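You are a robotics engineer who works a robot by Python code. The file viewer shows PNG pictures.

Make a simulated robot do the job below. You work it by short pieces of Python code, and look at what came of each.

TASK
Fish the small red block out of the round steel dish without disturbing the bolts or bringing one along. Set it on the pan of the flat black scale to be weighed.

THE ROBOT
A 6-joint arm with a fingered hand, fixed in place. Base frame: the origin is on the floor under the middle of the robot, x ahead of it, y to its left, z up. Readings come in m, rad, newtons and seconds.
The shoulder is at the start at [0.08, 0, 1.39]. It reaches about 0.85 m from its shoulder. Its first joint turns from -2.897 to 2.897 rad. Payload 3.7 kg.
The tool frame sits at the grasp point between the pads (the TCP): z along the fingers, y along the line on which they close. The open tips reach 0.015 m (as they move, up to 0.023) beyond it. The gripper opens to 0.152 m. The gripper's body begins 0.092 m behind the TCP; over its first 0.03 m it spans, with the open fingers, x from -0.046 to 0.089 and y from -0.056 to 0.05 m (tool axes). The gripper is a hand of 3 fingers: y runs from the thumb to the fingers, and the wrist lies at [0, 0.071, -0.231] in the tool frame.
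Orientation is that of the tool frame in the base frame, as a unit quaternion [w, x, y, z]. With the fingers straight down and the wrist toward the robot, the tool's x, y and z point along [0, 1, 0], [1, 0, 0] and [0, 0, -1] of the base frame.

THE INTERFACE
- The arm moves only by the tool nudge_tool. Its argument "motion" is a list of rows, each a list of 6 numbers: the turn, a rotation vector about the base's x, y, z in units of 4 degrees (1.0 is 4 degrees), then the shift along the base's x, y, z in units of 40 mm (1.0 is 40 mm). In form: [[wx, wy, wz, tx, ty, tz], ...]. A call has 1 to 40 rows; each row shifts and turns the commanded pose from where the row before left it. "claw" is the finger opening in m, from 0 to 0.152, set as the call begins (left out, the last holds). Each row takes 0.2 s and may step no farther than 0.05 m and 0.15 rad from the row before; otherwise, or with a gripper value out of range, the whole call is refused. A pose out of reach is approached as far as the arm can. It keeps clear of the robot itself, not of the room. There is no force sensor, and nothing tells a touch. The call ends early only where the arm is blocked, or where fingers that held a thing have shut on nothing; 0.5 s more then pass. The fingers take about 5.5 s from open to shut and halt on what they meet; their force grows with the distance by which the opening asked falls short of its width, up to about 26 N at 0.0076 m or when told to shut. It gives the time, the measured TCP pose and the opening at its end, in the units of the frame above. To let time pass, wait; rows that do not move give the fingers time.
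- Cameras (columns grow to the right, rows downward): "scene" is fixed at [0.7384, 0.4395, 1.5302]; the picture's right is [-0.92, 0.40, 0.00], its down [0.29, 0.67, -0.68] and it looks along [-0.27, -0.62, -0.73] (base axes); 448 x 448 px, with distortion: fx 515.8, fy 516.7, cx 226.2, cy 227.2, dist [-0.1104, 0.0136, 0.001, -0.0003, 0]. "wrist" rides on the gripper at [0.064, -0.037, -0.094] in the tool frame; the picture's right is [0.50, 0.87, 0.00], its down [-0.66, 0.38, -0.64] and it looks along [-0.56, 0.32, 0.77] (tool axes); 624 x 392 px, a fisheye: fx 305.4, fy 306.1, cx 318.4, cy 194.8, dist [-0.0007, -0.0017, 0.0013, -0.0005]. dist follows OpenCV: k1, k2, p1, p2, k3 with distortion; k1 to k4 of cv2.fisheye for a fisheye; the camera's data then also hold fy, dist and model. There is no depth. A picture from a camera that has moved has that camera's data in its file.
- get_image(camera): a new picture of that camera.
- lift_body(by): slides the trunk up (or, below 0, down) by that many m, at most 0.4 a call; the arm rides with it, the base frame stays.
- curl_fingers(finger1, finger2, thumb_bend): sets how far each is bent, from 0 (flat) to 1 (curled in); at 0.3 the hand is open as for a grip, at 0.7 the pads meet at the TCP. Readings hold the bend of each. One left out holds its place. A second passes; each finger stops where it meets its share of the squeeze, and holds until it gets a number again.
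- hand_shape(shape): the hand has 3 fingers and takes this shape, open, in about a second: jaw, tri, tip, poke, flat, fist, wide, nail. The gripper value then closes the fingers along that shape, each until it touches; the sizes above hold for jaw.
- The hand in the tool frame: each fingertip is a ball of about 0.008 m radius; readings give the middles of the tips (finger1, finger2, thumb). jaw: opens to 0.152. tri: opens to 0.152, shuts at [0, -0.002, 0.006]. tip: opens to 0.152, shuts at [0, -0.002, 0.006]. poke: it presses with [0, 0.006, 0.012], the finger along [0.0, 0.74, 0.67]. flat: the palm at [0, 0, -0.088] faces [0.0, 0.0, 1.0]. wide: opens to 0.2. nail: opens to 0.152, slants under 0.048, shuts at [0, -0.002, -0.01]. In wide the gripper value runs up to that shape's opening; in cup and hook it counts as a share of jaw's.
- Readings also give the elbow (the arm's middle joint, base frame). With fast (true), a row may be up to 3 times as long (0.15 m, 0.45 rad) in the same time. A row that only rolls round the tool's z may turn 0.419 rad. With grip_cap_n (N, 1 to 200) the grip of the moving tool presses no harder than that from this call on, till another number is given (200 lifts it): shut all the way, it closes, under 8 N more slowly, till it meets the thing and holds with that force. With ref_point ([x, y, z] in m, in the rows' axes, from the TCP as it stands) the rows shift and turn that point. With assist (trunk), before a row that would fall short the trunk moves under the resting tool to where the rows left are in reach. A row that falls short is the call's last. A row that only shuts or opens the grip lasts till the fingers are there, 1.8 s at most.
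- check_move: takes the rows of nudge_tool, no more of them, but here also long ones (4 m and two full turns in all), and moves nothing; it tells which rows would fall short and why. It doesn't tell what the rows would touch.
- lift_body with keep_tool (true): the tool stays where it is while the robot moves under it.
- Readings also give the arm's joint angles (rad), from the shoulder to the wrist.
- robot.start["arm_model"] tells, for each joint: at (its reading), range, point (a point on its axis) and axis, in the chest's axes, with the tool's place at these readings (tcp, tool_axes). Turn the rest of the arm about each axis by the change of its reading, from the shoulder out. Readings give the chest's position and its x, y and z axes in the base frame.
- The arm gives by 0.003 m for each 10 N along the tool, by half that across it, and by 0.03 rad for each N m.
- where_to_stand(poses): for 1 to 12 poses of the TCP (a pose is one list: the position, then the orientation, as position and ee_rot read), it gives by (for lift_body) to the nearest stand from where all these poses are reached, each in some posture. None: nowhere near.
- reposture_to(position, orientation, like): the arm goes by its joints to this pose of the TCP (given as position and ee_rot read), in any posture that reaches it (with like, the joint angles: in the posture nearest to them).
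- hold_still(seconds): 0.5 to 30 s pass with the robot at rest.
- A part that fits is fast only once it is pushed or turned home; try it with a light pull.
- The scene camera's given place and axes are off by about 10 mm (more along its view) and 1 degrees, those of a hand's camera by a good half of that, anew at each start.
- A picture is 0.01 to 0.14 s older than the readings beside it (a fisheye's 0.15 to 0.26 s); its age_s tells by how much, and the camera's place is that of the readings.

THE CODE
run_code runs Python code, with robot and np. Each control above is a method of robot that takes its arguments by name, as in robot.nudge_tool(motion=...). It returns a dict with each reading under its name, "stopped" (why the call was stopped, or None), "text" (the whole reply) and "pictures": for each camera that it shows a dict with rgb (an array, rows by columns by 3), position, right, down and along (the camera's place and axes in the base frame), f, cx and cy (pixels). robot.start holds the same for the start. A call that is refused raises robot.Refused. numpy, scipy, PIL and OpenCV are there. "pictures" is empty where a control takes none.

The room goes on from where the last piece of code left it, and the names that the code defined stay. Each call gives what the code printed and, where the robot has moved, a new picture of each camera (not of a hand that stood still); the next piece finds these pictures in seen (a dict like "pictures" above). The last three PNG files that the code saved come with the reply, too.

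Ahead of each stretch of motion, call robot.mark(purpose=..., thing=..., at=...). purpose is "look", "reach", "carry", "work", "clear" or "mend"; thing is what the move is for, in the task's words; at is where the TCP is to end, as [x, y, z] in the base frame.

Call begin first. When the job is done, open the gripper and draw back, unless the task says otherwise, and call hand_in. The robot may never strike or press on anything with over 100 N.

Request:
begin()

```text
The code runs in /workdir/runs/start0.
clock: 0.0
position: [0.5318, 0.2772, 1.0294]
ee_rot: [0.0, 0.707, 0.707, -0.001]
gripper_width: 0.152
shape: jaw
bend: [0.3, 0.3, 0.3]
fingertips: [[0.0734, 0.0427, 0.0056], [-0.073, 0.0416, 0.006], [0.0004, -0.0836, 0.0058]]
joint angles: [-0.487, 1.325, 0.0, 0.07, 0.339, -2.011, 0.534]
elbow: [0.3802, 0.1589, 1.3415]
trunk travel left (down, up): [-0.751, 0.089]
chest position: [-0.0007, 0.0005, 1.3914]
chest axes: [[1.0, 0.0004, 0.0], [-0.0004, 1.0, -0.0001], [0.0, 0.0001, 1.0]]
at 0 s; pictures: scene, wrist
```

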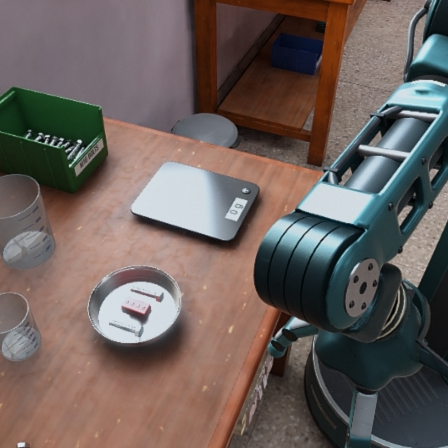

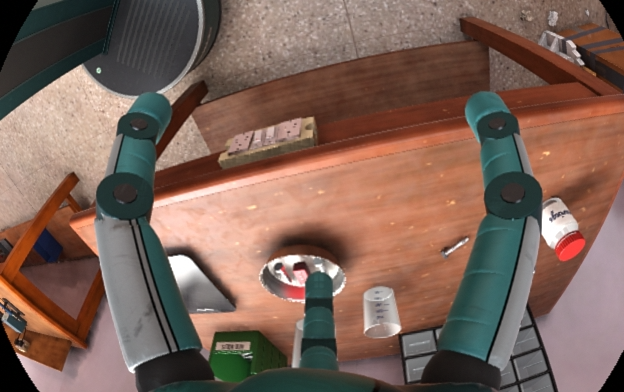

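```python
from PIL import Image
import cv2
s=robot.start
for k,v in s.items():
    if k!='pictures': print(k,v)
for c,p in s['pictures'].items():
    print(c,{k:v for k,v in p.items() if k!='rgb'})
def crop(p,x0,y0,x1,y1,sc,name):
    im=Image.fromarray(p['rgb'][y0:y1,x0:x1]).resize(((x1-x0)*sc,(y1-y0)*sc),Image.BICUBIC); im.save(name)
P0=s['pictures']
crop(P0['scene'],80,250,200,360,8,'a.png')
crop(P0['wrist'],240,220,370,320,8,'b.png')
crop(P0['scene'],0,0,448,448,2,'c.png')
```

```text
stopped None
text clock: 0.0
position: [0.5318, 0.2772, 1.0294]
ee_rot: [0.0, 0.707, 0.707, -0.001]
gripper_width: 0.152
shape: jaw
bend: [0.3, 0.3, 0.3]
fingertips: [[0.0734, 0.0427, 0.0056], [-0.073, 0.0416, 0.006], [0.0004, -0.0836, 0.0058]]
joint angles: [-0.487, 1.325, 0.0, 0.07, 0.339, -2.011, 0.534]
elbow: [0.3802, 0.1589, 1.3415]
trunk travel left (down, up): [-0.751, 0.089]
chest position: [-0.0007, 0.0005, 1.3914]
chest axes: [[1.0, 0.0004, 0.0], [-0.0004, 1.0, -0.0001], [0.0, 0.0001, 1.0]]
clock 0.0
position [0.5318, 0.2772, 1.0294]
ee_rot [0.0, 0.707, 0.707, -0.001]
gripper_width 0.152
shape jaw
bend [0.3, 0.3, 0.3]
fingertips [[0.0734, 0.0427, 0.0056], [-0.073, 0.0416, 0.006], [0.0004, -0.0836, 0.0058]]
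joint angles [-0.487, 1.325, 0.0, 0.07, 0.339, -2.011, 0.534]
elbow [0.3802, 0.1589, 1.3415]
trunk travel left (down, up) [-0.751, 0.089]
chest position [-0.0007, 0.0005, 1.3914]
chest axes [[1.0, 0.0004, 0.0], [-0.0004, 1.0, -0.0001], [0.0, 0.0001, 1.0]]
arm_model {'at': [-0.48695, 1.32453, 0.0, 0.07034, 0.33842, -2.0101, 0.53355], 'range': [[-2.86234, 2.86234], [-1.15192, 2.16421], [0.0, 0.0], [0.03491, 2.56563], [-2.86234, 2.86234], [-2.00713, 0.95993], [-3.00197, 3.00197]], 'point': [[0.0799, -0.0002, 0.0983], [0.0799, -0.0001, 0.0001], [0.1677, 0.0463, -0.0249], [0.38, 0.1587, -0.0491], [0.4475, 0.1945, -0.0983], [0.6023, 0.2765, -0.1294], [0.5573, 0.2764, -0.1831]], 'axis': [[0.0, 0.0001, -1.0], [0.4679, -0.8838, -0.0001], [0.0, 0.0, 0.0], [0.4679, -0.8838, -0.0001], [0.8701, 0.4607, -0.1749], [0.39, -0.8608, -0.327], [-0.6427, -0.0001, -0.7661]], 'slides': [False, False, False, False, False, False, False], 'tcp': [0.5316, 0.2765, -0.36], 'tool_axes': [[-0.0004, 1.0, 0.0002], [1.0, 0.0004, 0.0002], [0.0002, 0.0002, -1.0]]}
scene {'position': array([0.7384, 0.4395, 1.5302]), 'right': array([-0.9173,  0.3983,  0.    ]), 'down': array([ 0.2927,  0.6741, -0.6782]), 'along': array([-0.2701, -0.6221, -0.7349]), 'f': 515.8, 'cx': 226.2, 'cy': 227.2, 'fy': 516.7, 'dist': array([-0.1104,  0.0136,  0.001 , -0.0003,  0.    ]), 'model': 'radial', 'age_s': 0.049}
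wrist {'position': array([0.4948, 0.3419, 1.1239]), 'right': array([ 8.662e-01,  4.996e-01, -3.000e-04]), 'down': array([ 0.3825, -0.6629,  0.6435]), 'along': array([ 0.3213, -0.5576, -0.7654]), 'f': 305.4, 'cx': 318.4, 'cy': 194.8, 'fy': 306.1, 'dist': array([-0.0007, -0.0017,  0.0013, -0.0005]), 'model': 'fisheye', 'age_s': 0.201}
at 0 s; pictures: a.png, b.png, c.png
```

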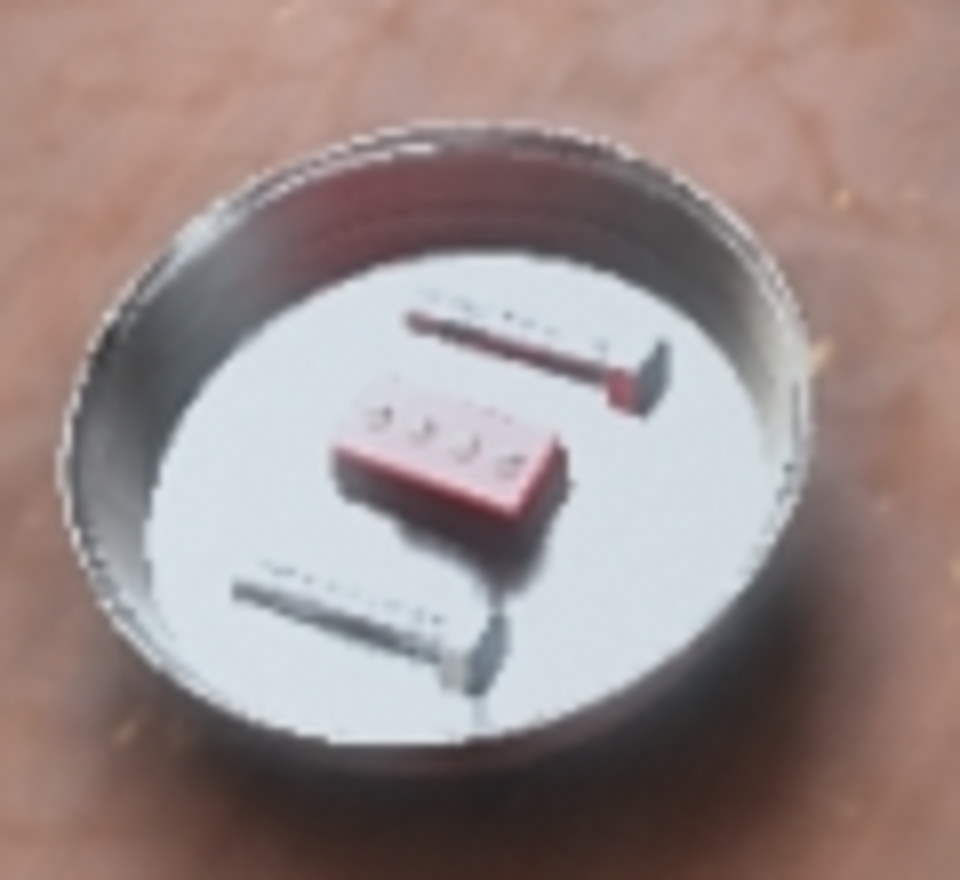

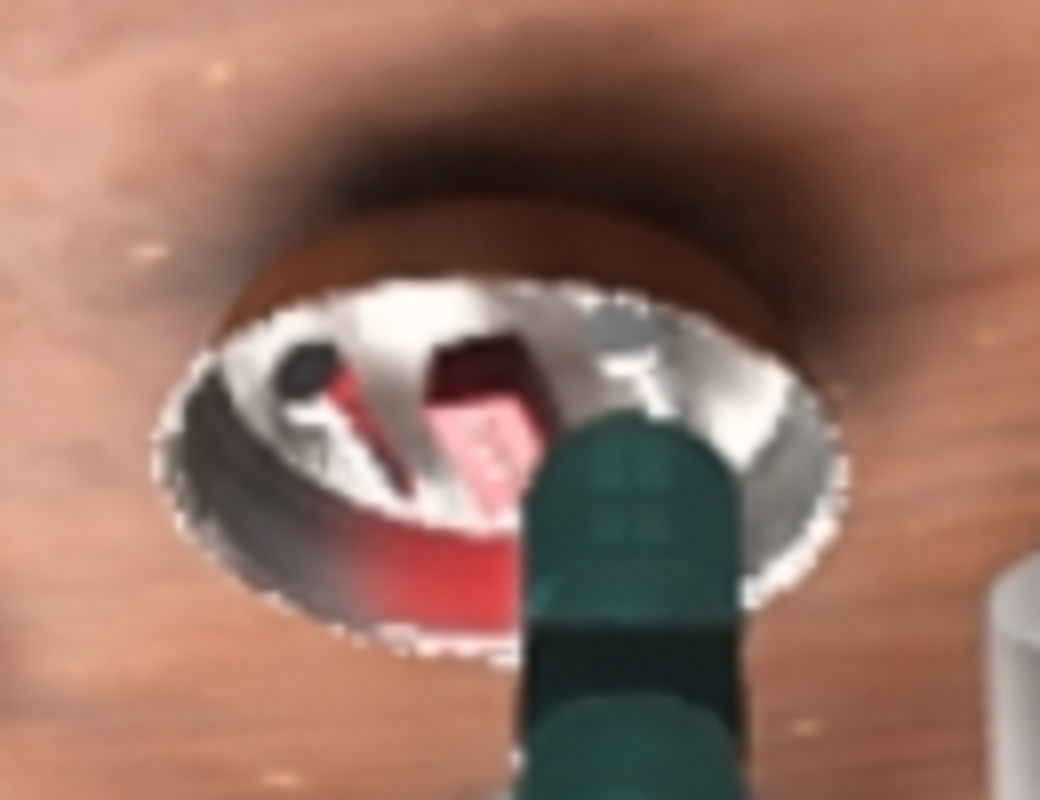

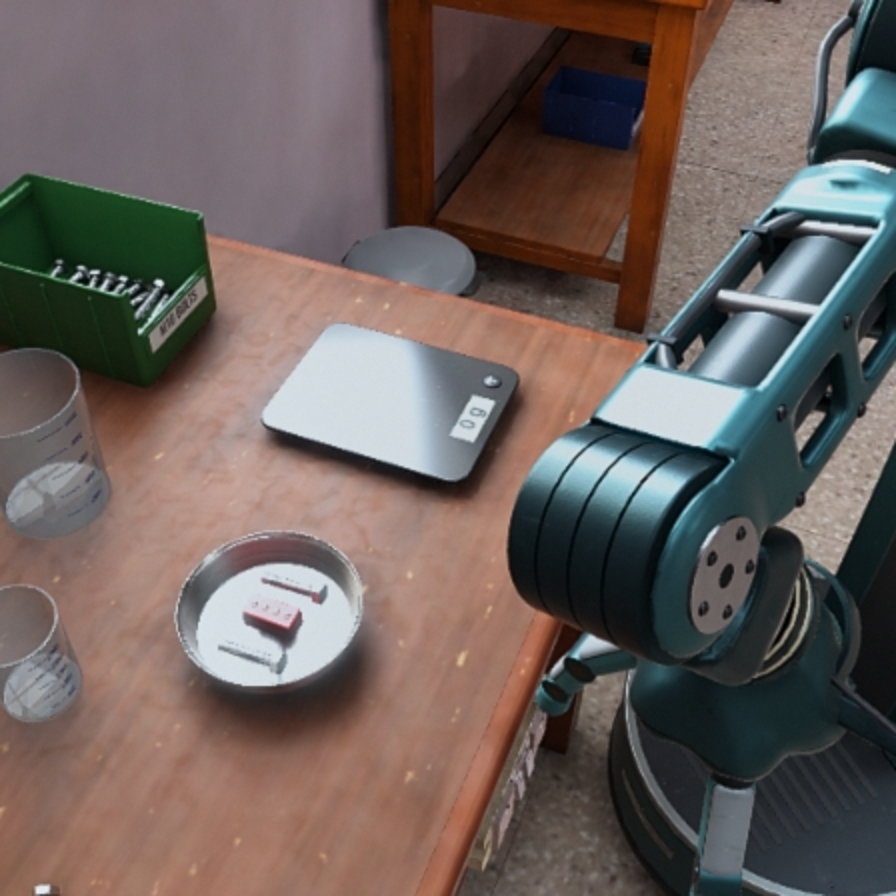

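```python
from scipy.spatial.transform import Rotation as Rot
def KD(p): return np.array([[p['f'],0,p['cx']],[0,p['fy'],p['cy']],[0,0,1.]]),np.array(p['dist'],float)
def RC(p): return np.array([p['right'],p['down'],p['along']]).T
def ray(p,u,v):
    K,D=KD(p); pt=np.array([[[u,v]]],float)
    n=(cv2.fisheye.undistortPoints(pt,K,D) if p['model']=='fisheye' else cv2.undistortPoints(pt,K,D))[0,0]
    d=RC(p)@np.array([n[0],n[1],1]); return np.array(p['position']),d/np.linalg.norm(d)
def proj(p,X):
    X=np.atleast_2d(X); c=(X-p['position'])@RC(p); K,D=KD(p)
    if p['model']=='fisheye': return cv2.fisheye.projectPoints(c[None].astype(float),np.zeros(3),np.zeros(3),K,D)[0][0]
    return cv2.projectPoints(c.astype(float),np.zeros(3),np.zeros(3),K,D)[0][:,0]
def onz(p,u,v,z):
    o,d=ray(p,u,v); return o+d*(z-o[2])/d[2]
def tri(rs):
    A=np.zeros((3,3));b=np.zeros(3)
    for o,d in rs:
        M=np.eye(3)-np.outer(d,d);A+=M;b+=M@o
    X=np.linalg.solve(A,b)
    return X,[np.linalg.norm(np.cross(X-o,d)) for o,d in rs]
np.set_printoptions(precision=4,suppress=True)
S,W=P0['scene'],P0['wrist']
sa=lambda x,y:(80+x/8-.5,250+y/8-.5)
wb=lambda x,y:(240+x/8-.5,220+y/8-.5)
print('brick top corner -x +y',tri([ray(S,*sa(517,510)),ray(W,*wb(520,393))]))
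print('brick top corner -x -y',tri([ray(S,*sa(560,432)),ray(W,*wb(425,408))]))
print('bolt head',tri([ray(S,*sa(655,378)),ray(W,*wb(305,370))]))
print('bolt head',tri([ray(S,*sa(490,655)),ray(W,*wb(620,328))]))
for z in (0.84,0.86,0.88):
    print(z,[onz(S,*sa(*q),z) for q in [(517,510),(560,432),(335,445),(385,372)]])
    print(' scale',[onz(S,q[0]/2,q[1]/2,z) for q in [(335,320),(523,368),(460,483),(257,420)]])
crop(W,60,150,260,350,5,'b.png')
crop(S,120,145,280,255,6,'a.png')
```

```text
brick top corner -x +y (array([ 0.6793, -0.0326,  0.8236]), [np.float64(0.0049675661172044), np.float64(0.0049675661172043275)])
brick top corner -x -y (array([ 0.6653, -0.0485,  0.8226]), [np.float64(0.004606599596066952), np.float64(0.00460659959606696)])
bolt head (array([ 0.6417, -0.0596,  0.8143]), [np.float64(0.004383257451660017), np.float64(0.004383257451660099)])
bolt head (array([ 0.6926, -0.0102,  0.8145]), [np.float64(0.002747220765224303), np.float64(0.0027472207652241864)])
0.84 [array([ 0.6779, -0.0266,  0.84  ]), array([ 0.6643, -0.041 ,  0.84  ]), array([ 0.7071, -0.0558,  0.84  ]), array([ 0.6927, -0.0691,  0.84  ])]
 scale [array([ 0.521 , -0.3673,  0.84  ]), array([ 0.3745, -0.2234,  0.84  ]), array([ 0.4923, -0.1104,  0.84  ]), array([ 0.6362, -0.2586,  0.84  ])]
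0.86 [array([ 0.6797, -0.0131,  0.86  ]), array([ 0.6665, -0.0271,  0.86  ]), array([ 0.708 , -0.0415,  0.86  ]), array([ 0.6941, -0.0543,  0.86  ])]
 scale [array([ 0.5273, -0.3439,  0.86  ]), array([ 0.3851, -0.2042,  0.86  ]), array([ 0.4994, -0.0945,  0.86  ]), array([ 0.6392, -0.2384,  0.86  ])]
0.88 [array([0.6814, 0.0004, 0.88  ]), array([ 0.6686, -0.0131,  0.88  ]), array([ 0.7089, -0.0271,  0.88  ]), array([ 0.6954, -0.0396,  0.88  ])]
 scale [array([ 0.5336, -0.3206,  0.88  ]), array([ 0.3956, -0.185 ,  0.88  ]), array([ 0.5065, -0.0786,  0.88  ]), array([ 0.6421, -0.2182,  0.88  ])]
at 0 s; pictures: b.png, a.png
```

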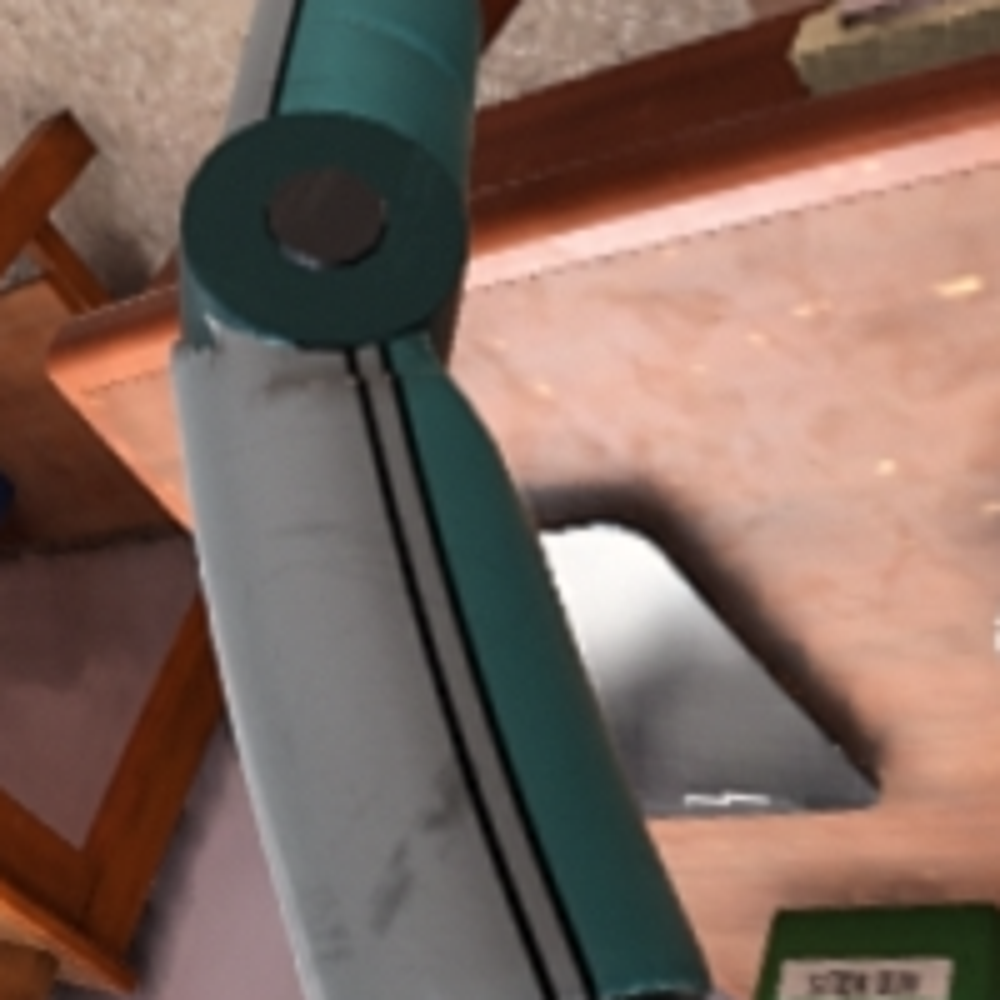

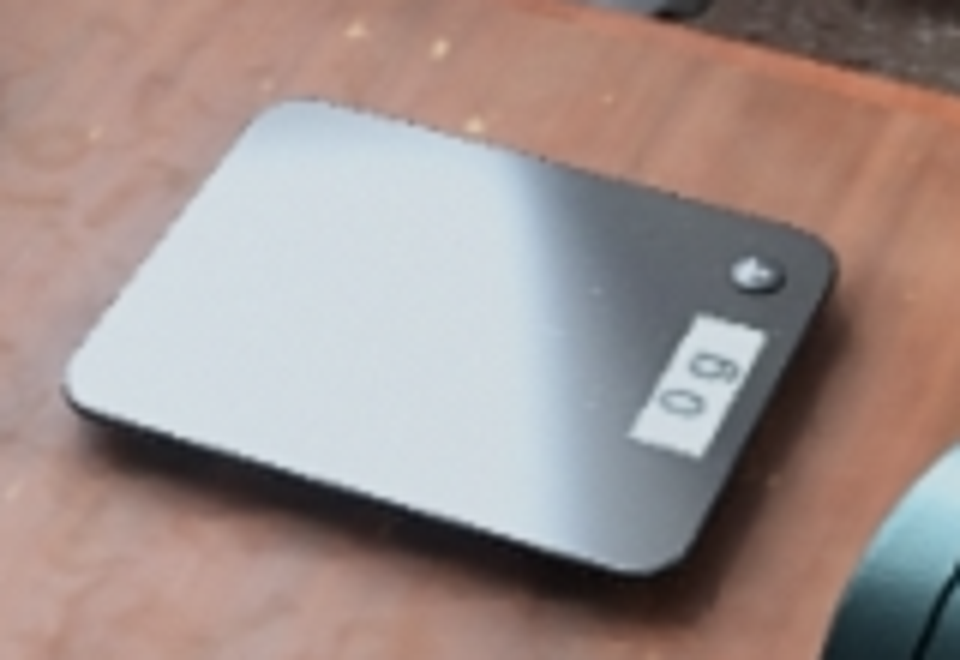

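```python
def rect(p,c,z,half=0.085,n=850,ang=0,name=None,grid=True):
    a=np.linspace(-half,half,n); U,V=np.meshgrid(a,-a)
    e1=np.array([np.cos(ang),np.sin(ang)]);e2=np.array([-np.sin(ang),np.cos(ang)])
    X=np.stack([c[0]+U*e1[0]+V*e2[0],c[1]+U*e1[1]+V*e2[1],np.full_like(U,z)],-1).reshape(-1,3)
    uv=proj(p,X).reshape(n,n,2).astype(np.float32)
    im=cv2.remap(p['rgb'],uv[...,0],uv[...,1],cv2.INTER_CUBIC)
    if grid:
        k=int(half/0.01)
        for i in range(-k,k+1):
            for j in range(-k,k+1):
                cv2.circle(im,(int(round((i*.01+half)/2/half*(n-1))),int(round((j*.01+half)/2/half*(n-1)))),3 if i==0 or j==0 else 1,(0,200,0),-1)
    if name: Image.fromarray(im).save(name)
    return im
c=np.mean([onz(S,*sa(*q),0.823) for q in [(517,510),(560,432),(335,445),(385,372)]],0);print(c)
rect(S,c,0.823,ang=-np.pi/4,name='a.png');rect(S,c,0.812,ang=-np.pi/4,name='b.png')
def Rt(yaw):  # yaw: direction of tool y in base, deg
    a=np.radians(yaw); y=np.array([np.cos(a),np.sin(a),0]); z=np.array([0,0,-1.]); return np.array([np.cross(y,z),y,z]).T
def quat(R):
    q=Rot.from_matrix(R).as_quat(); return [q[3],q[0],q[1],q[2]]
for yaw in range(-180,180,15):
    q=quat(Rt(yaw))
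    try:
        r=robot.where_to_stand(poses=[[0.685,-0.055,0.82]+q,[0.685,-0.055,0.92]+q,[0.51,-0.25,0.84]+q,[0.51,-0.25,0.92]+q])
        print(yaw,r['text'])
    except Exception as e: print(yaw,e)
```

```text
[ 0.6842 -0.0601  0.823 ]
-180 by: None
-165 by: -0.2
-150 by: -0.2
-135 by: None
-120 by: None
-105 by: None
-90 by: None
-75 by: None
-60 by: None
-45 by: None
-30 by: None
-15 by: None
0 by: None
15 by: None
30 by: None
45 by: None
60 by: None
75 by: None
90 by: None
105 by: None
120 by: None
135 by: -0.2
150 by: None
165 by: -0.2
at 0 s; pictures: scene, wrist, a.png, b.png
```

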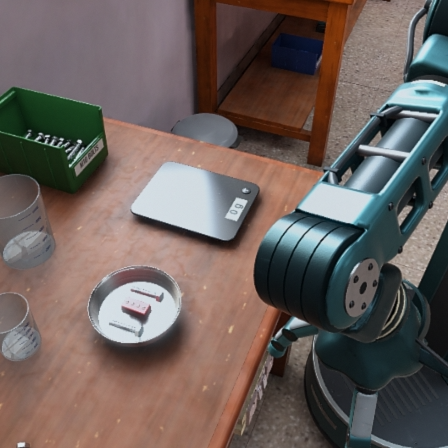

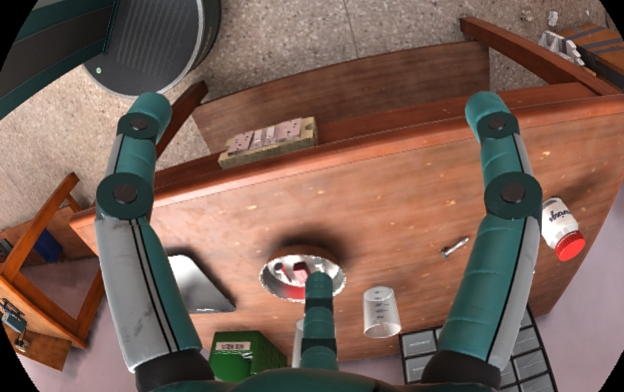

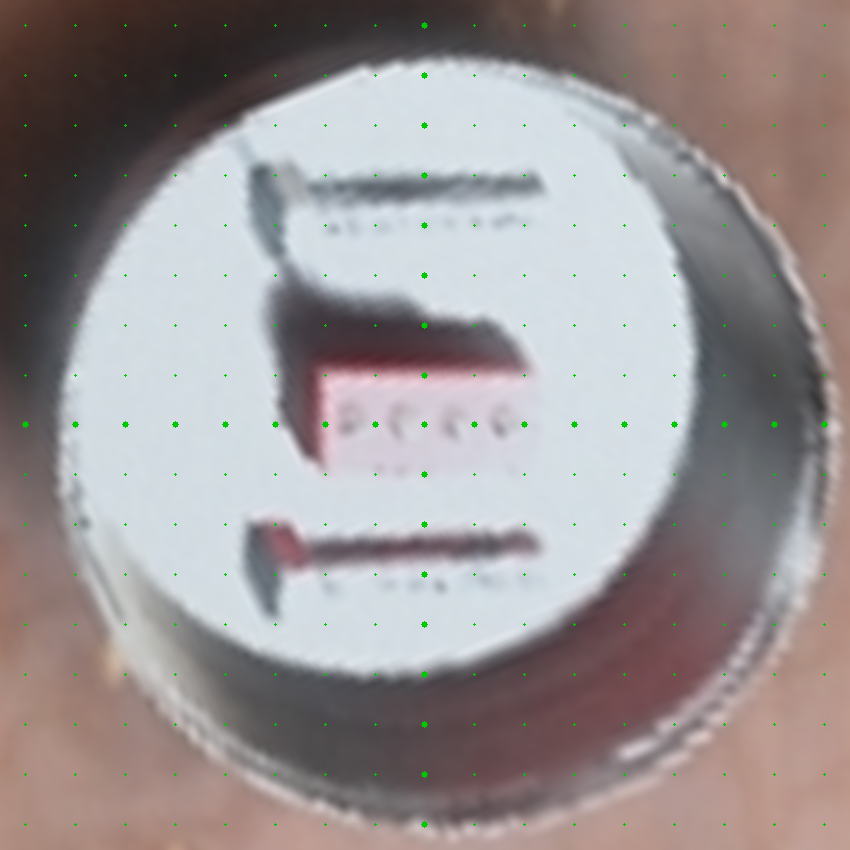

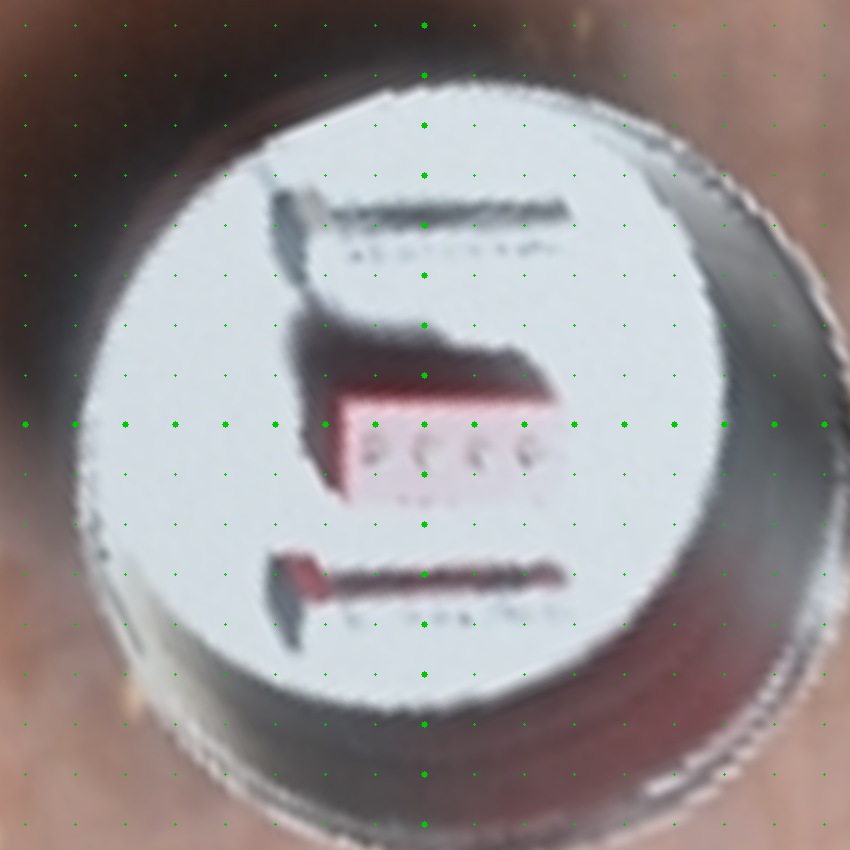

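```python
from scipy.optimize import least_squares
am=s['arm_model']; AT=np.array(am['at']);RG=np.array(am['range']);PT=np.array(am['point']);AX=np.array(am['axis'])
idx=[0,1,3,4,5,6]
def fk(q6,cz,full=False):
    q=AT.copy();q[idx]=q6
    R=np.eye(3);t=np.zeros(3);pts=[]
    for i in idx:
        pts.append(R@PT[i]+t+[0,0,cz])
        Ri=Rot.from_rotvec(AX[i]/np.linalg.norm(AX[i])*(q[i]-AT[i])).as_matrix()
        t=t+R@(PT[i]-Ri@PT[i]);R=R@Ri
    p=R@np.array(am['tcp'])+t+[0,0,cz];Rr=R@np.array(am['tool_axes']).T
    return (p,Rr,pts) if full else (p,Rr)
def ik(p,R,cz,q0):
    def f(q):
        pp,RR=fk(q,cz);return np.r_[pp-p,0.3*Rot.from_matrix(RR@R.T).as_rotvec()]
    r=least_squares(f,np.clip(q0,RG[idx,0]+1e-4,RG[idx,1]-1e-4),bounds=(RG[idx,0],RG[idx,1]),max_nfev=60)
    return r.x,np.linalg.norm(r.fun)
rng=np.random.default_rng(0)
def iks(p,R,cz,n=12):
    out=[]
    for i in range(n):
        q,e=ik(np.array(p),R,cz,rng.uniform(RG[idx,0],RG[idx,1])*[.2,1,1,1,1,1])
        if e<5e-4 and not any(np.abs(q-o).max()<.05 for o in out): out.append(q)
    return out
import time;t0=time.time()
for yaw in (135,-135):
  for cz in (1.29,1.19,1.09):
    print(yaw,cz,iks([0.685,-0.055,0.82],Rt(yaw),cz),'|',iks([0.51,-0.25,0.84],Rt(yaw),cz))
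print(time.time()-t0)
```

```text
135 1.29 [array([ 0.0085,  0.9802,  0.4214, -0.5869, -0.9511, -2.1276]), array([ 0.0085,  1.142 ,  0.0492, -0.6942, -0.7819, -1.9628]), array([0.0087, 0.9797, 0.4228, 2.5552, 0.9517, 1.0132])] | [array([ 0.4838,  0.4368,  1.5547, -0.1985, -1.3207, -2.858 ])]
135 1.19 [array([ 0.0085,  0.9255,  0.9217, -0.4819, -1.3368, -2.3755])] | [array([ 0.4838,  0.5642,  1.7444, -0.1927, -1.6319, -2.9196])]
135 1.09 [array([ 0.0085,  1.0395,  1.0656, -0.4677, -1.5664, -2.494 ])] | [array([ 0.4837,  0.7615,  1.8212, -0.2034, -1.9007, -2.9744])]
-135 1.29 [] | [array([ 0.668 ,  0.6058,  1.2545,  0.7014, -1.7179,  1.8467])]
-135 1.19 [array([ 0.1866,  0.9726,  0.8213,  0.5705, -1.386 ,  2.181 ])] | [array([ 0.668 ,  0.7043,  1.4625,  0.7565, -1.9473,  2.0576])]
-135 1.09 [array([ 0.1866,  1.0765,  0.9814,  0.5601, -1.6093,  2.3226])] | []
2.8266375064849854
at 0 s; pictures: none, as the robot has not moved
```

```python
from scipy.spatial.transform import Slerp
def Rq(q): return Rot.from_quat([q[1],q[2],q[3],q[0]]).as_matrix()
def Rg(yaw,tilt): return Rt(yaw)@Rot.from_euler('x',tilt,degrees=True).as_matrix()
def rows_between(p0,R0,p1,R1,n,ease=True):
    t=np.linspace(0,1,n+1); 
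    if ease: t=t*t*(3-2*t)
    w=Rot.from_matrix(R1@R0.T).as_rotvec(); d=np.array(p1)-np.array(p0)
    return [list(np.r_[np.degrees(w*k)/4,d*k/0.04]) for k in np.diff(t)]
R0=Rq(s['ee_rot']);p0=np.array(s['position'])
R1=Rg(135,6);print(R1)
p1=np.array([0.655,-0.028,1.04])
rows=rows_between(p0,R0,p1,R1,26)
print(robot.check_move(motion=rows)['text'])
q=AT[idx]
w=Rot.from_matrix(R1@R0.T).as_rotvec()
for t in np.linspace(0,1,14):
    q,e=ik(p0+(p1-p0)*t,Rot.from_rotvec(w*t).as_matrix()@R0,1.3914,q);print(round(t,2),q,round(e,4))
print('beakers',onz(S,21,343,0.805),onz(S,28,249,0.805),'bin',onz(S,74,193,0.805),onz(S,108,155,0.805))
```

```text
[[-0.7071 -0.7032  0.0739]
 [-0.7071  0.7032 -0.0739]
 [ 0.     -0.1045 -0.9945]]
would fall short: row 3, 4, 5, 6, 7, 8, 9, 10, 11, 12, 13, 14, 15, 16, 17, 18, 19, 20, 21, 22, 23, 24, 25 (row 3: joint 3, 5 at its end (1 is at the shoulder); short by 0.004 m and 0.035 rad; another posture of the arm reaches the last pose; with assist the robot looks for a place from which the rows are in reach)
fingertips at the last pose, as now bent (base frame): [[0.574, -0.051, 1.03], [0.677, 0.052, 1.03], [0.714, -0.088, 1.043]]
0.0 [-0.4881  1.3207  0.072   0.3385 -2.0071  0.5348] 0.0011
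0.08 [-0.4711  1.33    0.0349  0.1988 -2.0071  0.3227] 0.0123
0.15 [-0.4519  1.3224  0.0349  0.0497 -2.0071  0.1048] 0.0223
0.23 [-0.4308  1.3215  0.0349 -0.1046 -2.0071 -0.1202] 0.0233
0.31 [-0.4116  1.3274  0.0349 -0.2553 -2.0071 -0.3403] 0.0152
0.38 [-0.3968  1.3372  0.0349 -0.3948 -2.0039 -0.5456] 0.0014
0.46 [-0.3752  1.3342  0.0349 -0.517  -1.933  -0.7427] 0.0074
0.54 [-0.3503  1.3308  0.0349 -0.6192 -1.843  -0.927 ] 0.0148
0.62 [-0.321   1.3275  0.0349 -0.7001 -1.737  -1.1007] 0.0233
0.69 [-0.2866  1.3249  0.0349 -0.7591 -1.6176 -1.2676] 0.0324
0.77 [-0.2463  1.3234  0.0349 -0.7951 -1.4867 -1.4331] 0.0415
0.85 [-0.1996  1.3233  0.0349 -0.8053 -1.3462 -1.6038] 0.0501
0.92 [-0.1457  1.325   0.0349 -0.7846 -1.1986 -1.7885] 0.0576
1.0 [-0.0846  1.3283  0.0349 -0.724  -1.048  -1.9993] 0.063
beakers [ 0.8771 -0.0735  0.805 ] [ 0.834  -0.2714  0.805 ] bin [ 0.7213 -0.3872  0.805 ] [ 0.6256 -0.4783  0.805 ]
at 0 s; pictures: scene, wrist
```

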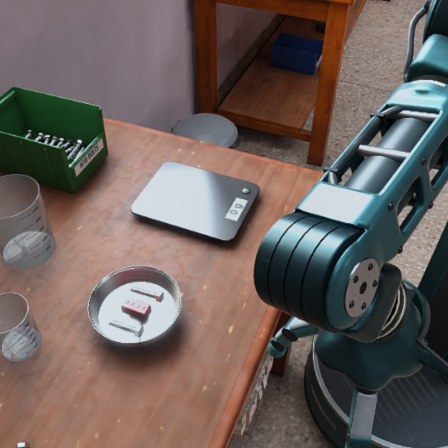

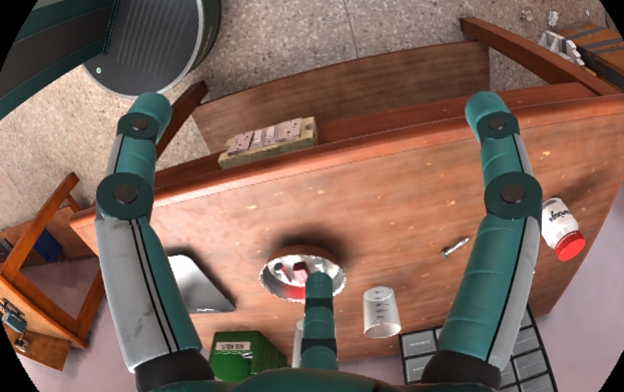

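```python
p1=np.array([0.655,-0.028,1.05])
q1,e=ik(p1,R1,1.3914,np.array([0,0.9,1.0,-0.5,-1.3,-2.4]));print(q1,e)
for t in np.linspace(0,1,9):
    p,R,pts=fk(AT[idx]+(q1-AT[idx])*t,1.3914,True);print(p,R[:,2],pts[2])
for cz in (1.28,1.25,1.22):
    print(cz,ik(np.array([0.668,-0.04,0.82]),R1,cz,q1))
    for yaw in (135,120,105):
        print('   ',yaw,ik(np.array([0.50,-0.25,0.84]),Rg(yaw,6),cz,q1),ik(np.array([0.50,-0.25,0.95]),Rg(yaw,6),cz,q1))
```

```text
[-0.0767  0.7794  1.3068 -0.5793 -1.5057 -2.4182] 5.394560240424265e-11
[0.5316 0.2765 1.0314] [ 0.0002  0.0002 -1.    ] [0.38   0.1587 1.3423]
[0.5862 0.2779 1.0235] [ 0.1567  0.1912 -0.969 ] [0.384  0.1414 1.3193]
[0.6283 0.2703 1.0246] [ 0.2476  0.3485 -0.904 ] [0.3856 0.1235 1.2966]
[0.6564 0.2519 1.0289] [ 0.2709  0.4576 -0.8469] [0.3847 0.1053 1.2744]
[0.672  0.2213 1.032 ] [ 0.2433  0.5051 -0.828 ] [0.3813 0.0871 1.2527]
[0.6777 0.1775 1.0326] [ 0.1914  0.4789 -0.8567] [0.3755 0.0692 1.2317]
[0.6764 0.1201 1.0325] [ 0.1397  0.3707 -0.9182] [0.3672 0.0519 1.2114]
[0.6691 0.0505 1.0364] [ 0.1014  0.1813 -0.9782] [0.3567 0.0354 1.1919]
[ 0.655 -0.028  1.05 ] [ 0.0739 -0.0739 -0.9945] [0.344  0.0201 1.1734]
1.28 (array([-0.0518,  0.7498,  0.9074, -0.6297, -1.1375, -2.1882]), np.float64(1.4027515910338298e-10))
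    135 (array([ 0.4778,  0.3494,  1.7041, -0.2294, -1.282 , -2.8581]), np.float64(2.1912496007316666e-09)) (array([ 0.4777,  0.5117,  1.9026, -0.2202, -1.6339, -2.9386]), np.float64(1.1796138504464915e-07))
    120 (array([ 0.4232,  0.3802,  1.6542, -0.4447, -1.3576, -2.5775]), np.float64(2.3937974514985494e-10)) (array([ 0.4231,  0.5366,  1.853 , -0.4367, -1.6795, -2.7285]), np.float64(1.0139805219594972e-10))
    105 (array([ 0.3811,  0.4291,  1.5729, -0.6174, -1.4691, -2.322 ]), np.float64(7.41608579922703e-12)) (array([ 0.381 ,  0.5762,  1.7732, -0.6256, -1.7526, -2.5238]), np.float64(5.4730437700165525e-11))
1.25 (array([-0.0518,  0.751 ,  1.0186, -0.6032, -1.2292, -2.2584]), np.float64(5.208395805232777e-14))
    135 (array([ 0.4778,  0.3836,  1.7716, -0.2238, -1.381 , -2.8816]), np.float64(2.2844200662760746e-09)) (array([ 0.4777,  0.5721,  1.9336, -0.2224, -1.7231, -2.9587]), np.float64(3.167026091160786e-10))
    120 (array([ 0.4232,  0.4129,  1.722 , -0.4375, -1.4485, -2.621 ]), np.float64(9.913246570437645e-11)) (array([ 0.4231,  0.595 ,  1.8839, -0.4425, -1.7604, -2.7669]), np.float64(1.5742526352379512e-10))
    105 (array([ 0.3811,  0.4594,  1.6416, -0.6139, -1.55  , -2.3793]), np.float64(5.508351211588176e-12)) (array([ 0.381 ,  0.6318,  1.8041, -0.6368, -1.8224, -2.576 ]), np.float64(5.882799551555849e-10))
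1.22 (array([-0.0518,  0.7648,  1.1055, -0.5857, -1.3128, -2.3174]), np.float64(5.03211919959541e-10))
    135 (array([ 0.4778,  0.4256,  1.8289, -0.2207, -1.478 , -2.9037]), np.float64(4.587261279550229e-09)) (array([ 0.4777,  0.6382,  1.9548, -0.2262, -1.8081, -2.9785]), np.float64(1.829900427529655e-07))
    120 (array([ 0.4232,  0.4534,  1.7795, -0.4342, -1.5373, -2.6624]), np.float64(8.721542099242852e-11)) (array([ 0.4231,  0.6591,  1.9049, -0.451 , -1.8371, -2.8047]), np.float64(2.0619658513400684e-11))
    105 (array([ 0.381 ,  0.4975,  1.6995, -0.6149, -1.6284, -2.4346]), np.float64(1.1375627952889058e-12)) (array([ 0.381 ,  0.6929,  1.825 , -0.6512, -1.888 , -2.6273]), np.float64(3.081787073710824e-11))
at 0 s; pictures: none, as the robot has not moved
```

```python
robot.mark(purpose="reach",thing="small red block",at=[0.668,-0.04,0.822])
r=robot.curl_fingers(finger1=0.66,finger2=0.66,thumb_bend=0.43);print(r['text'])
like=list(AT);
for i,v in zip(idx,q1): like[i]=float(v)
r=robot.reposture_to(position=list(p1),orientation=quat(R1),like=like);print(r['text'])
def snap():
    o={}
    for c in ('scene','wrist'):
        g=robot.get_image(camera=c);o[c]=g['pictures'][c]
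    return o
P1=snap();r1=r
crop(P1['wrist'],0,0,624,392,2,'a.png')
```

```text
clock: 1.3
position: [0.532, 0.2771, 1.0294]
ee_rot: [0.0, 0.707, 0.707, -0.001]
gripper_width: 0.0622
shape: fingers
bend: [0.62, 0.62, 0.43]
fingertips: [[0.0199, 0.0108, 0.0082], [-0.0194, 0.0111, 0.0082], [0.0009, -0.0636, 0.0068]]
joint angles: [-0.487, 1.321, 0.0, 0.077, 0.339, -2.014, 0.534]
elbow: [0.381, 0.1601, 1.3447]
trunk travel left (down, up): [-0.751, 0.089]
chest position: [-0.0007, 0.0006, 1.3914]
chest axes: [[1.0, -0.0001, -0.0001], [0.0001, 1.0, -0.0001], [0.0001, 0.0001, 1.0]]
clock: 5.2
position: [0.6547, -0.0287, 1.0496]
ee_rot: [0.022, -0.382, 0.923, -0.048]
gripper_width: 0.0543
shape: fingers
bend: [0.66, 0.66, 0.44]
fingertips: [[0.0135, 0.0083, 0.0062], [-0.0143, 0.0077, 0.0067], [0.0001, -0.0605, 0.0058]]
joint angles: [-0.075, 0.78, 0.0, 1.309, -0.578, -1.508, -2.417]
elbow: [0.3449, 0.0203, 1.1708]
trunk travel left (down, up): [-0.751, 0.089]
chest position: [-0.0007, 0.0004, 1.3914]
chest axes: [[1.0, 0.0, -0.0001], [0.0, 1.0, 0.0], [0.0001, 0.0, 1.0]]
at 5 s; pictures: scene, wrist, a.png
```

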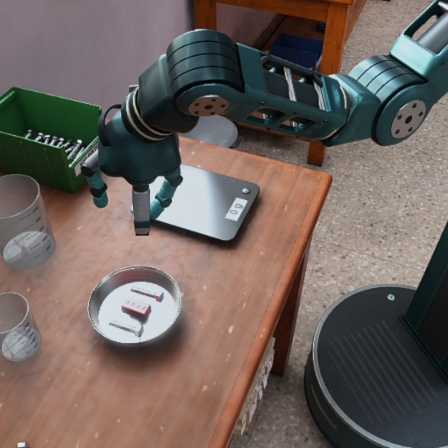

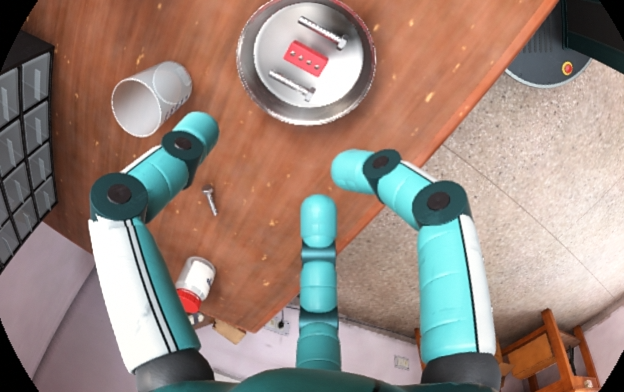

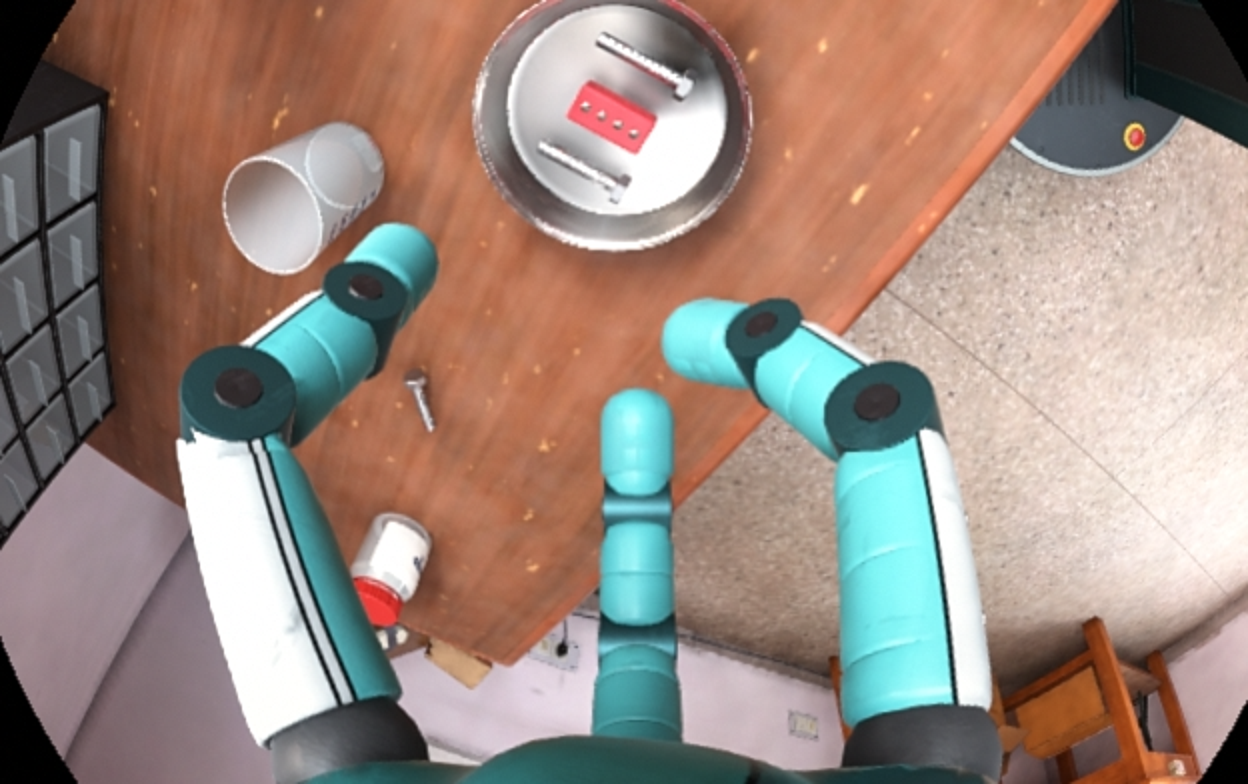

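```python
W1=P1['wrist']
crop(W1,255,5,365,115,9,'a.png')
rect(W1,c,0.823,ang=-np.pi/4,name='b.png')
print({k:v for k,v in W1.items() if k!='rgb'})
def tipsW(r): return np.array(r['position'])+np.array(r['fingertips'])@Rq(r['ee_rot']).T
print(proj(W1,tipsW(r1)),proj(P1['scene'],tipsW(r1)))
def over(p,pts,x0,y0,x1,y1,sc,name,rad=None):
    im=np.array(Image.fromarray(p['rgb'][y0:y1,x0:x1]).resize(((x1-x0)*sc,(y1-y0)*sc),Image.BICUBIC))
    for X,(u,v) in zip(pts,proj(p,np.array(pts))):
        cc=(int((u+.5-x0)*sc),int((v+.5-y0)*sc))
        cv2.circle(im,cc,3,(255,255,0),-1)
        if rad: cv2.circle(im,cc,int(rad/np.linalg.norm(X-p['position'])*p['f']*sc),(255,255,0),1)
    Image.fromarray(im).save(name)
over(W1,tipsW(r1),160,90,400,260,5,'c.png',0.008)
```

```text
{'position': array([ 0.6277, -0.0926,  1.1466]), 'right': array([-0.9616,  0.2585, -0.0921]), 'down': array([0.153 , 0.7835, 0.6022]), 'along': array([ 0.2279,  0.565 , -0.7931]), 'f': 305.4, 'cx': 318.4, 'cy': 194.8, 'fy': 306.1, 'dist': array([-0.0007, -0.0017,  0.0013, -0.0005]), 'model': 'fisheye', 'age_s': 0.193}
[[352.469  159.082 ]
 [316.2225 203.6645]
 [178.1676 112.4111]] [[152.1473 214.6696]
 [141.8635 229.1852]
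 [101.3038 203.854 ]]
at 5 s; pictures: a.png, b.png, c.png
```

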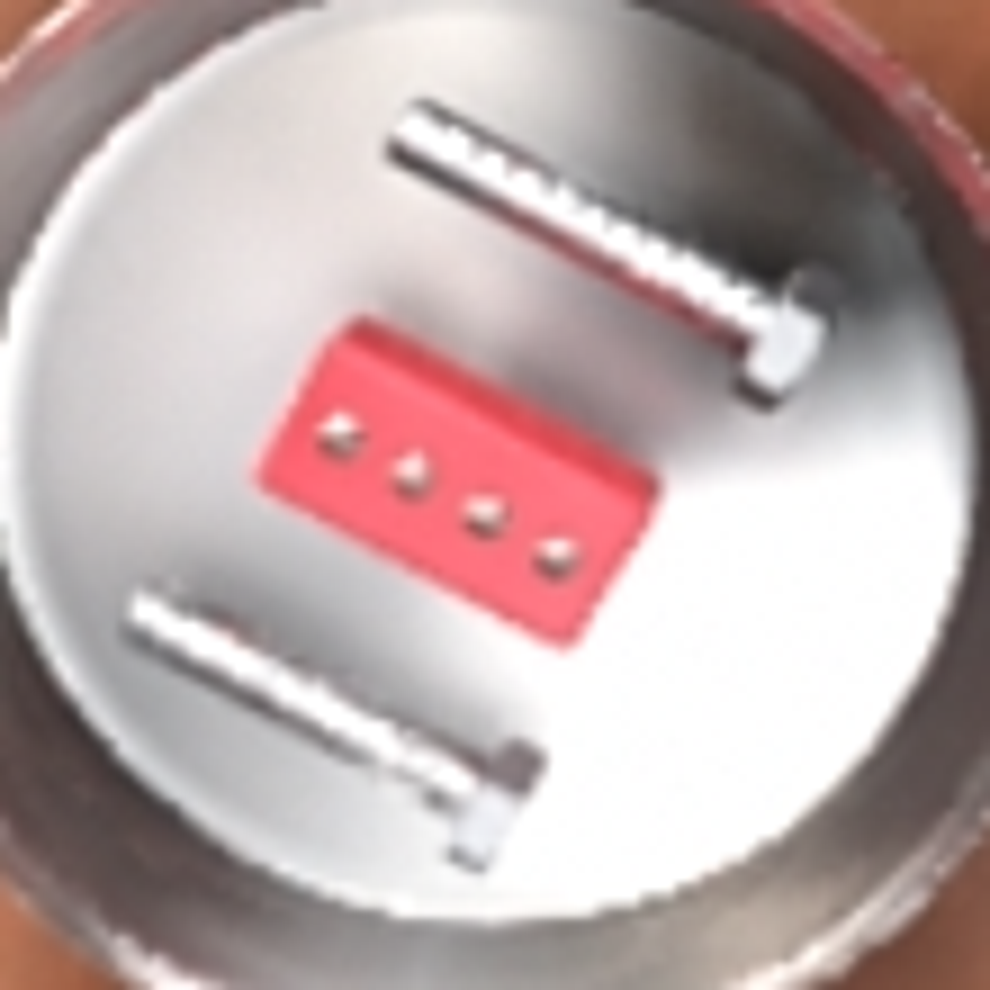

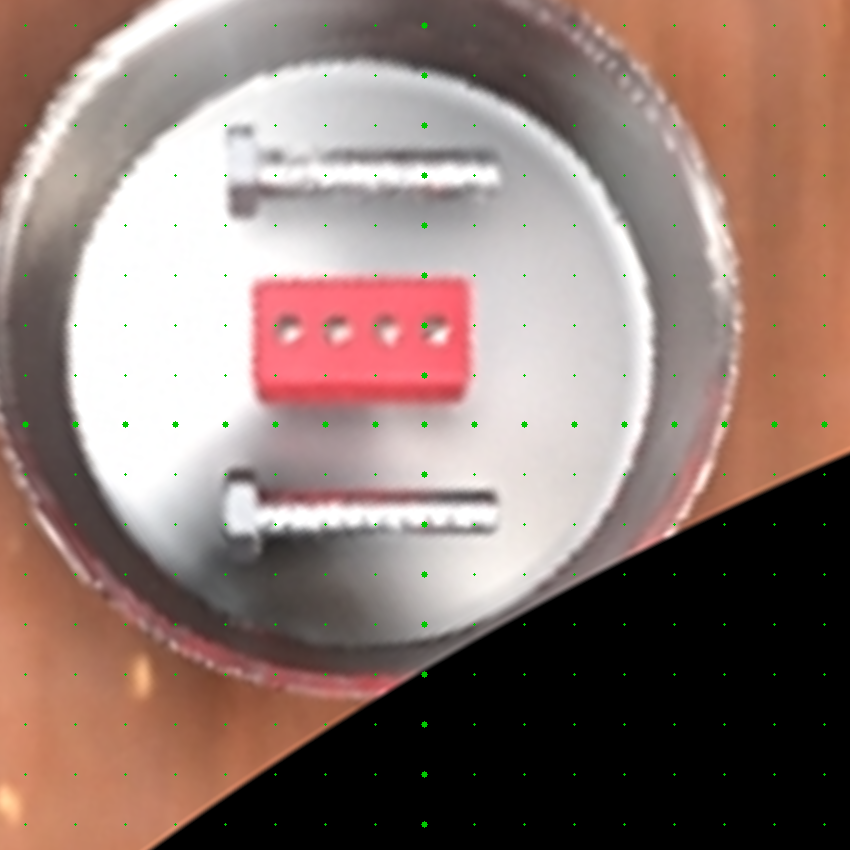

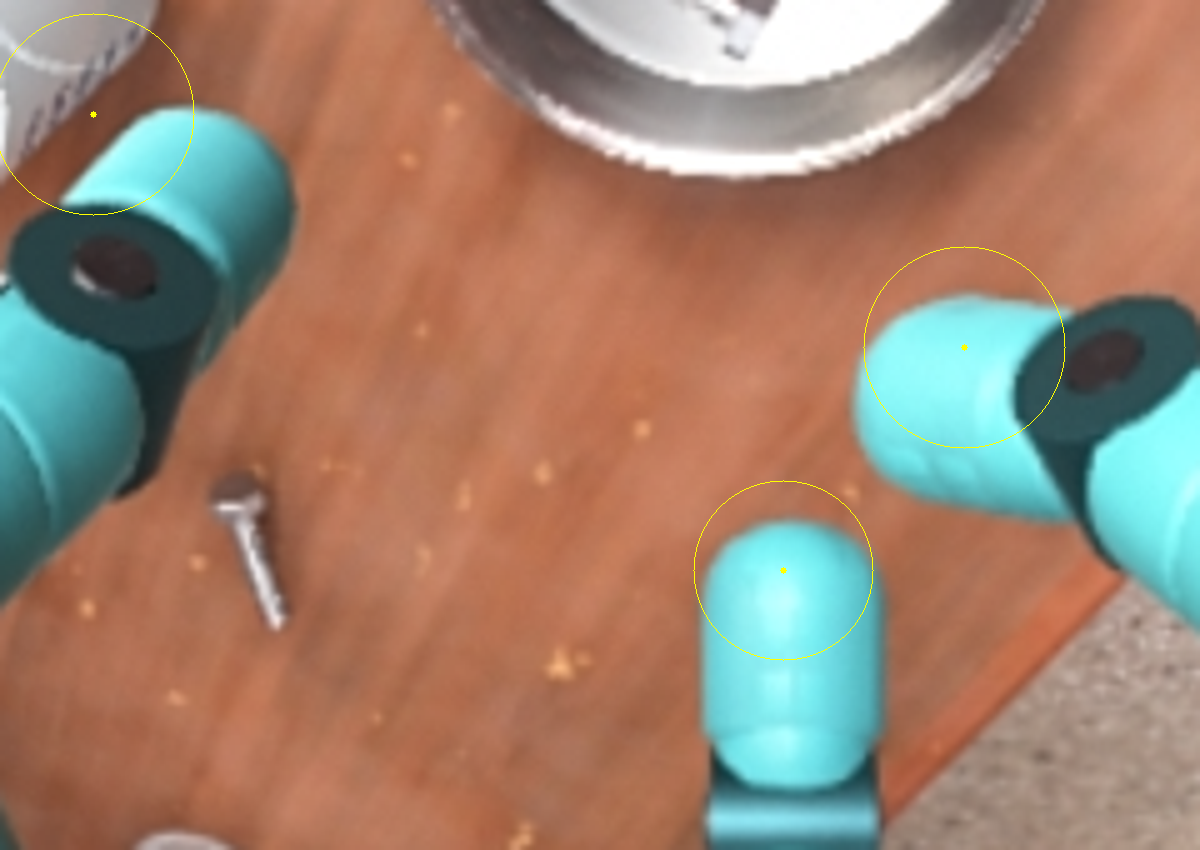

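```python
ims=[]
for (x,y) in [(150,110),(318,288),(487,110)]:
    over(W,tipsW(s),x-35,y-35,x+35,y+35,6,'t.png',0.008); ims.append(np.array(Image.open('t.png')))
Image.fromarray(np.hstack(ims)).save('a.png')
over(P1['scene'],tipsW(r1),70,150,200,250,8,'b.png',0.008)
over(S,tipsW(s),250,310,330,380,10,'c.png',0.008)
```

```text
at 5 s; pictures: a.png, b.png, c.png
```

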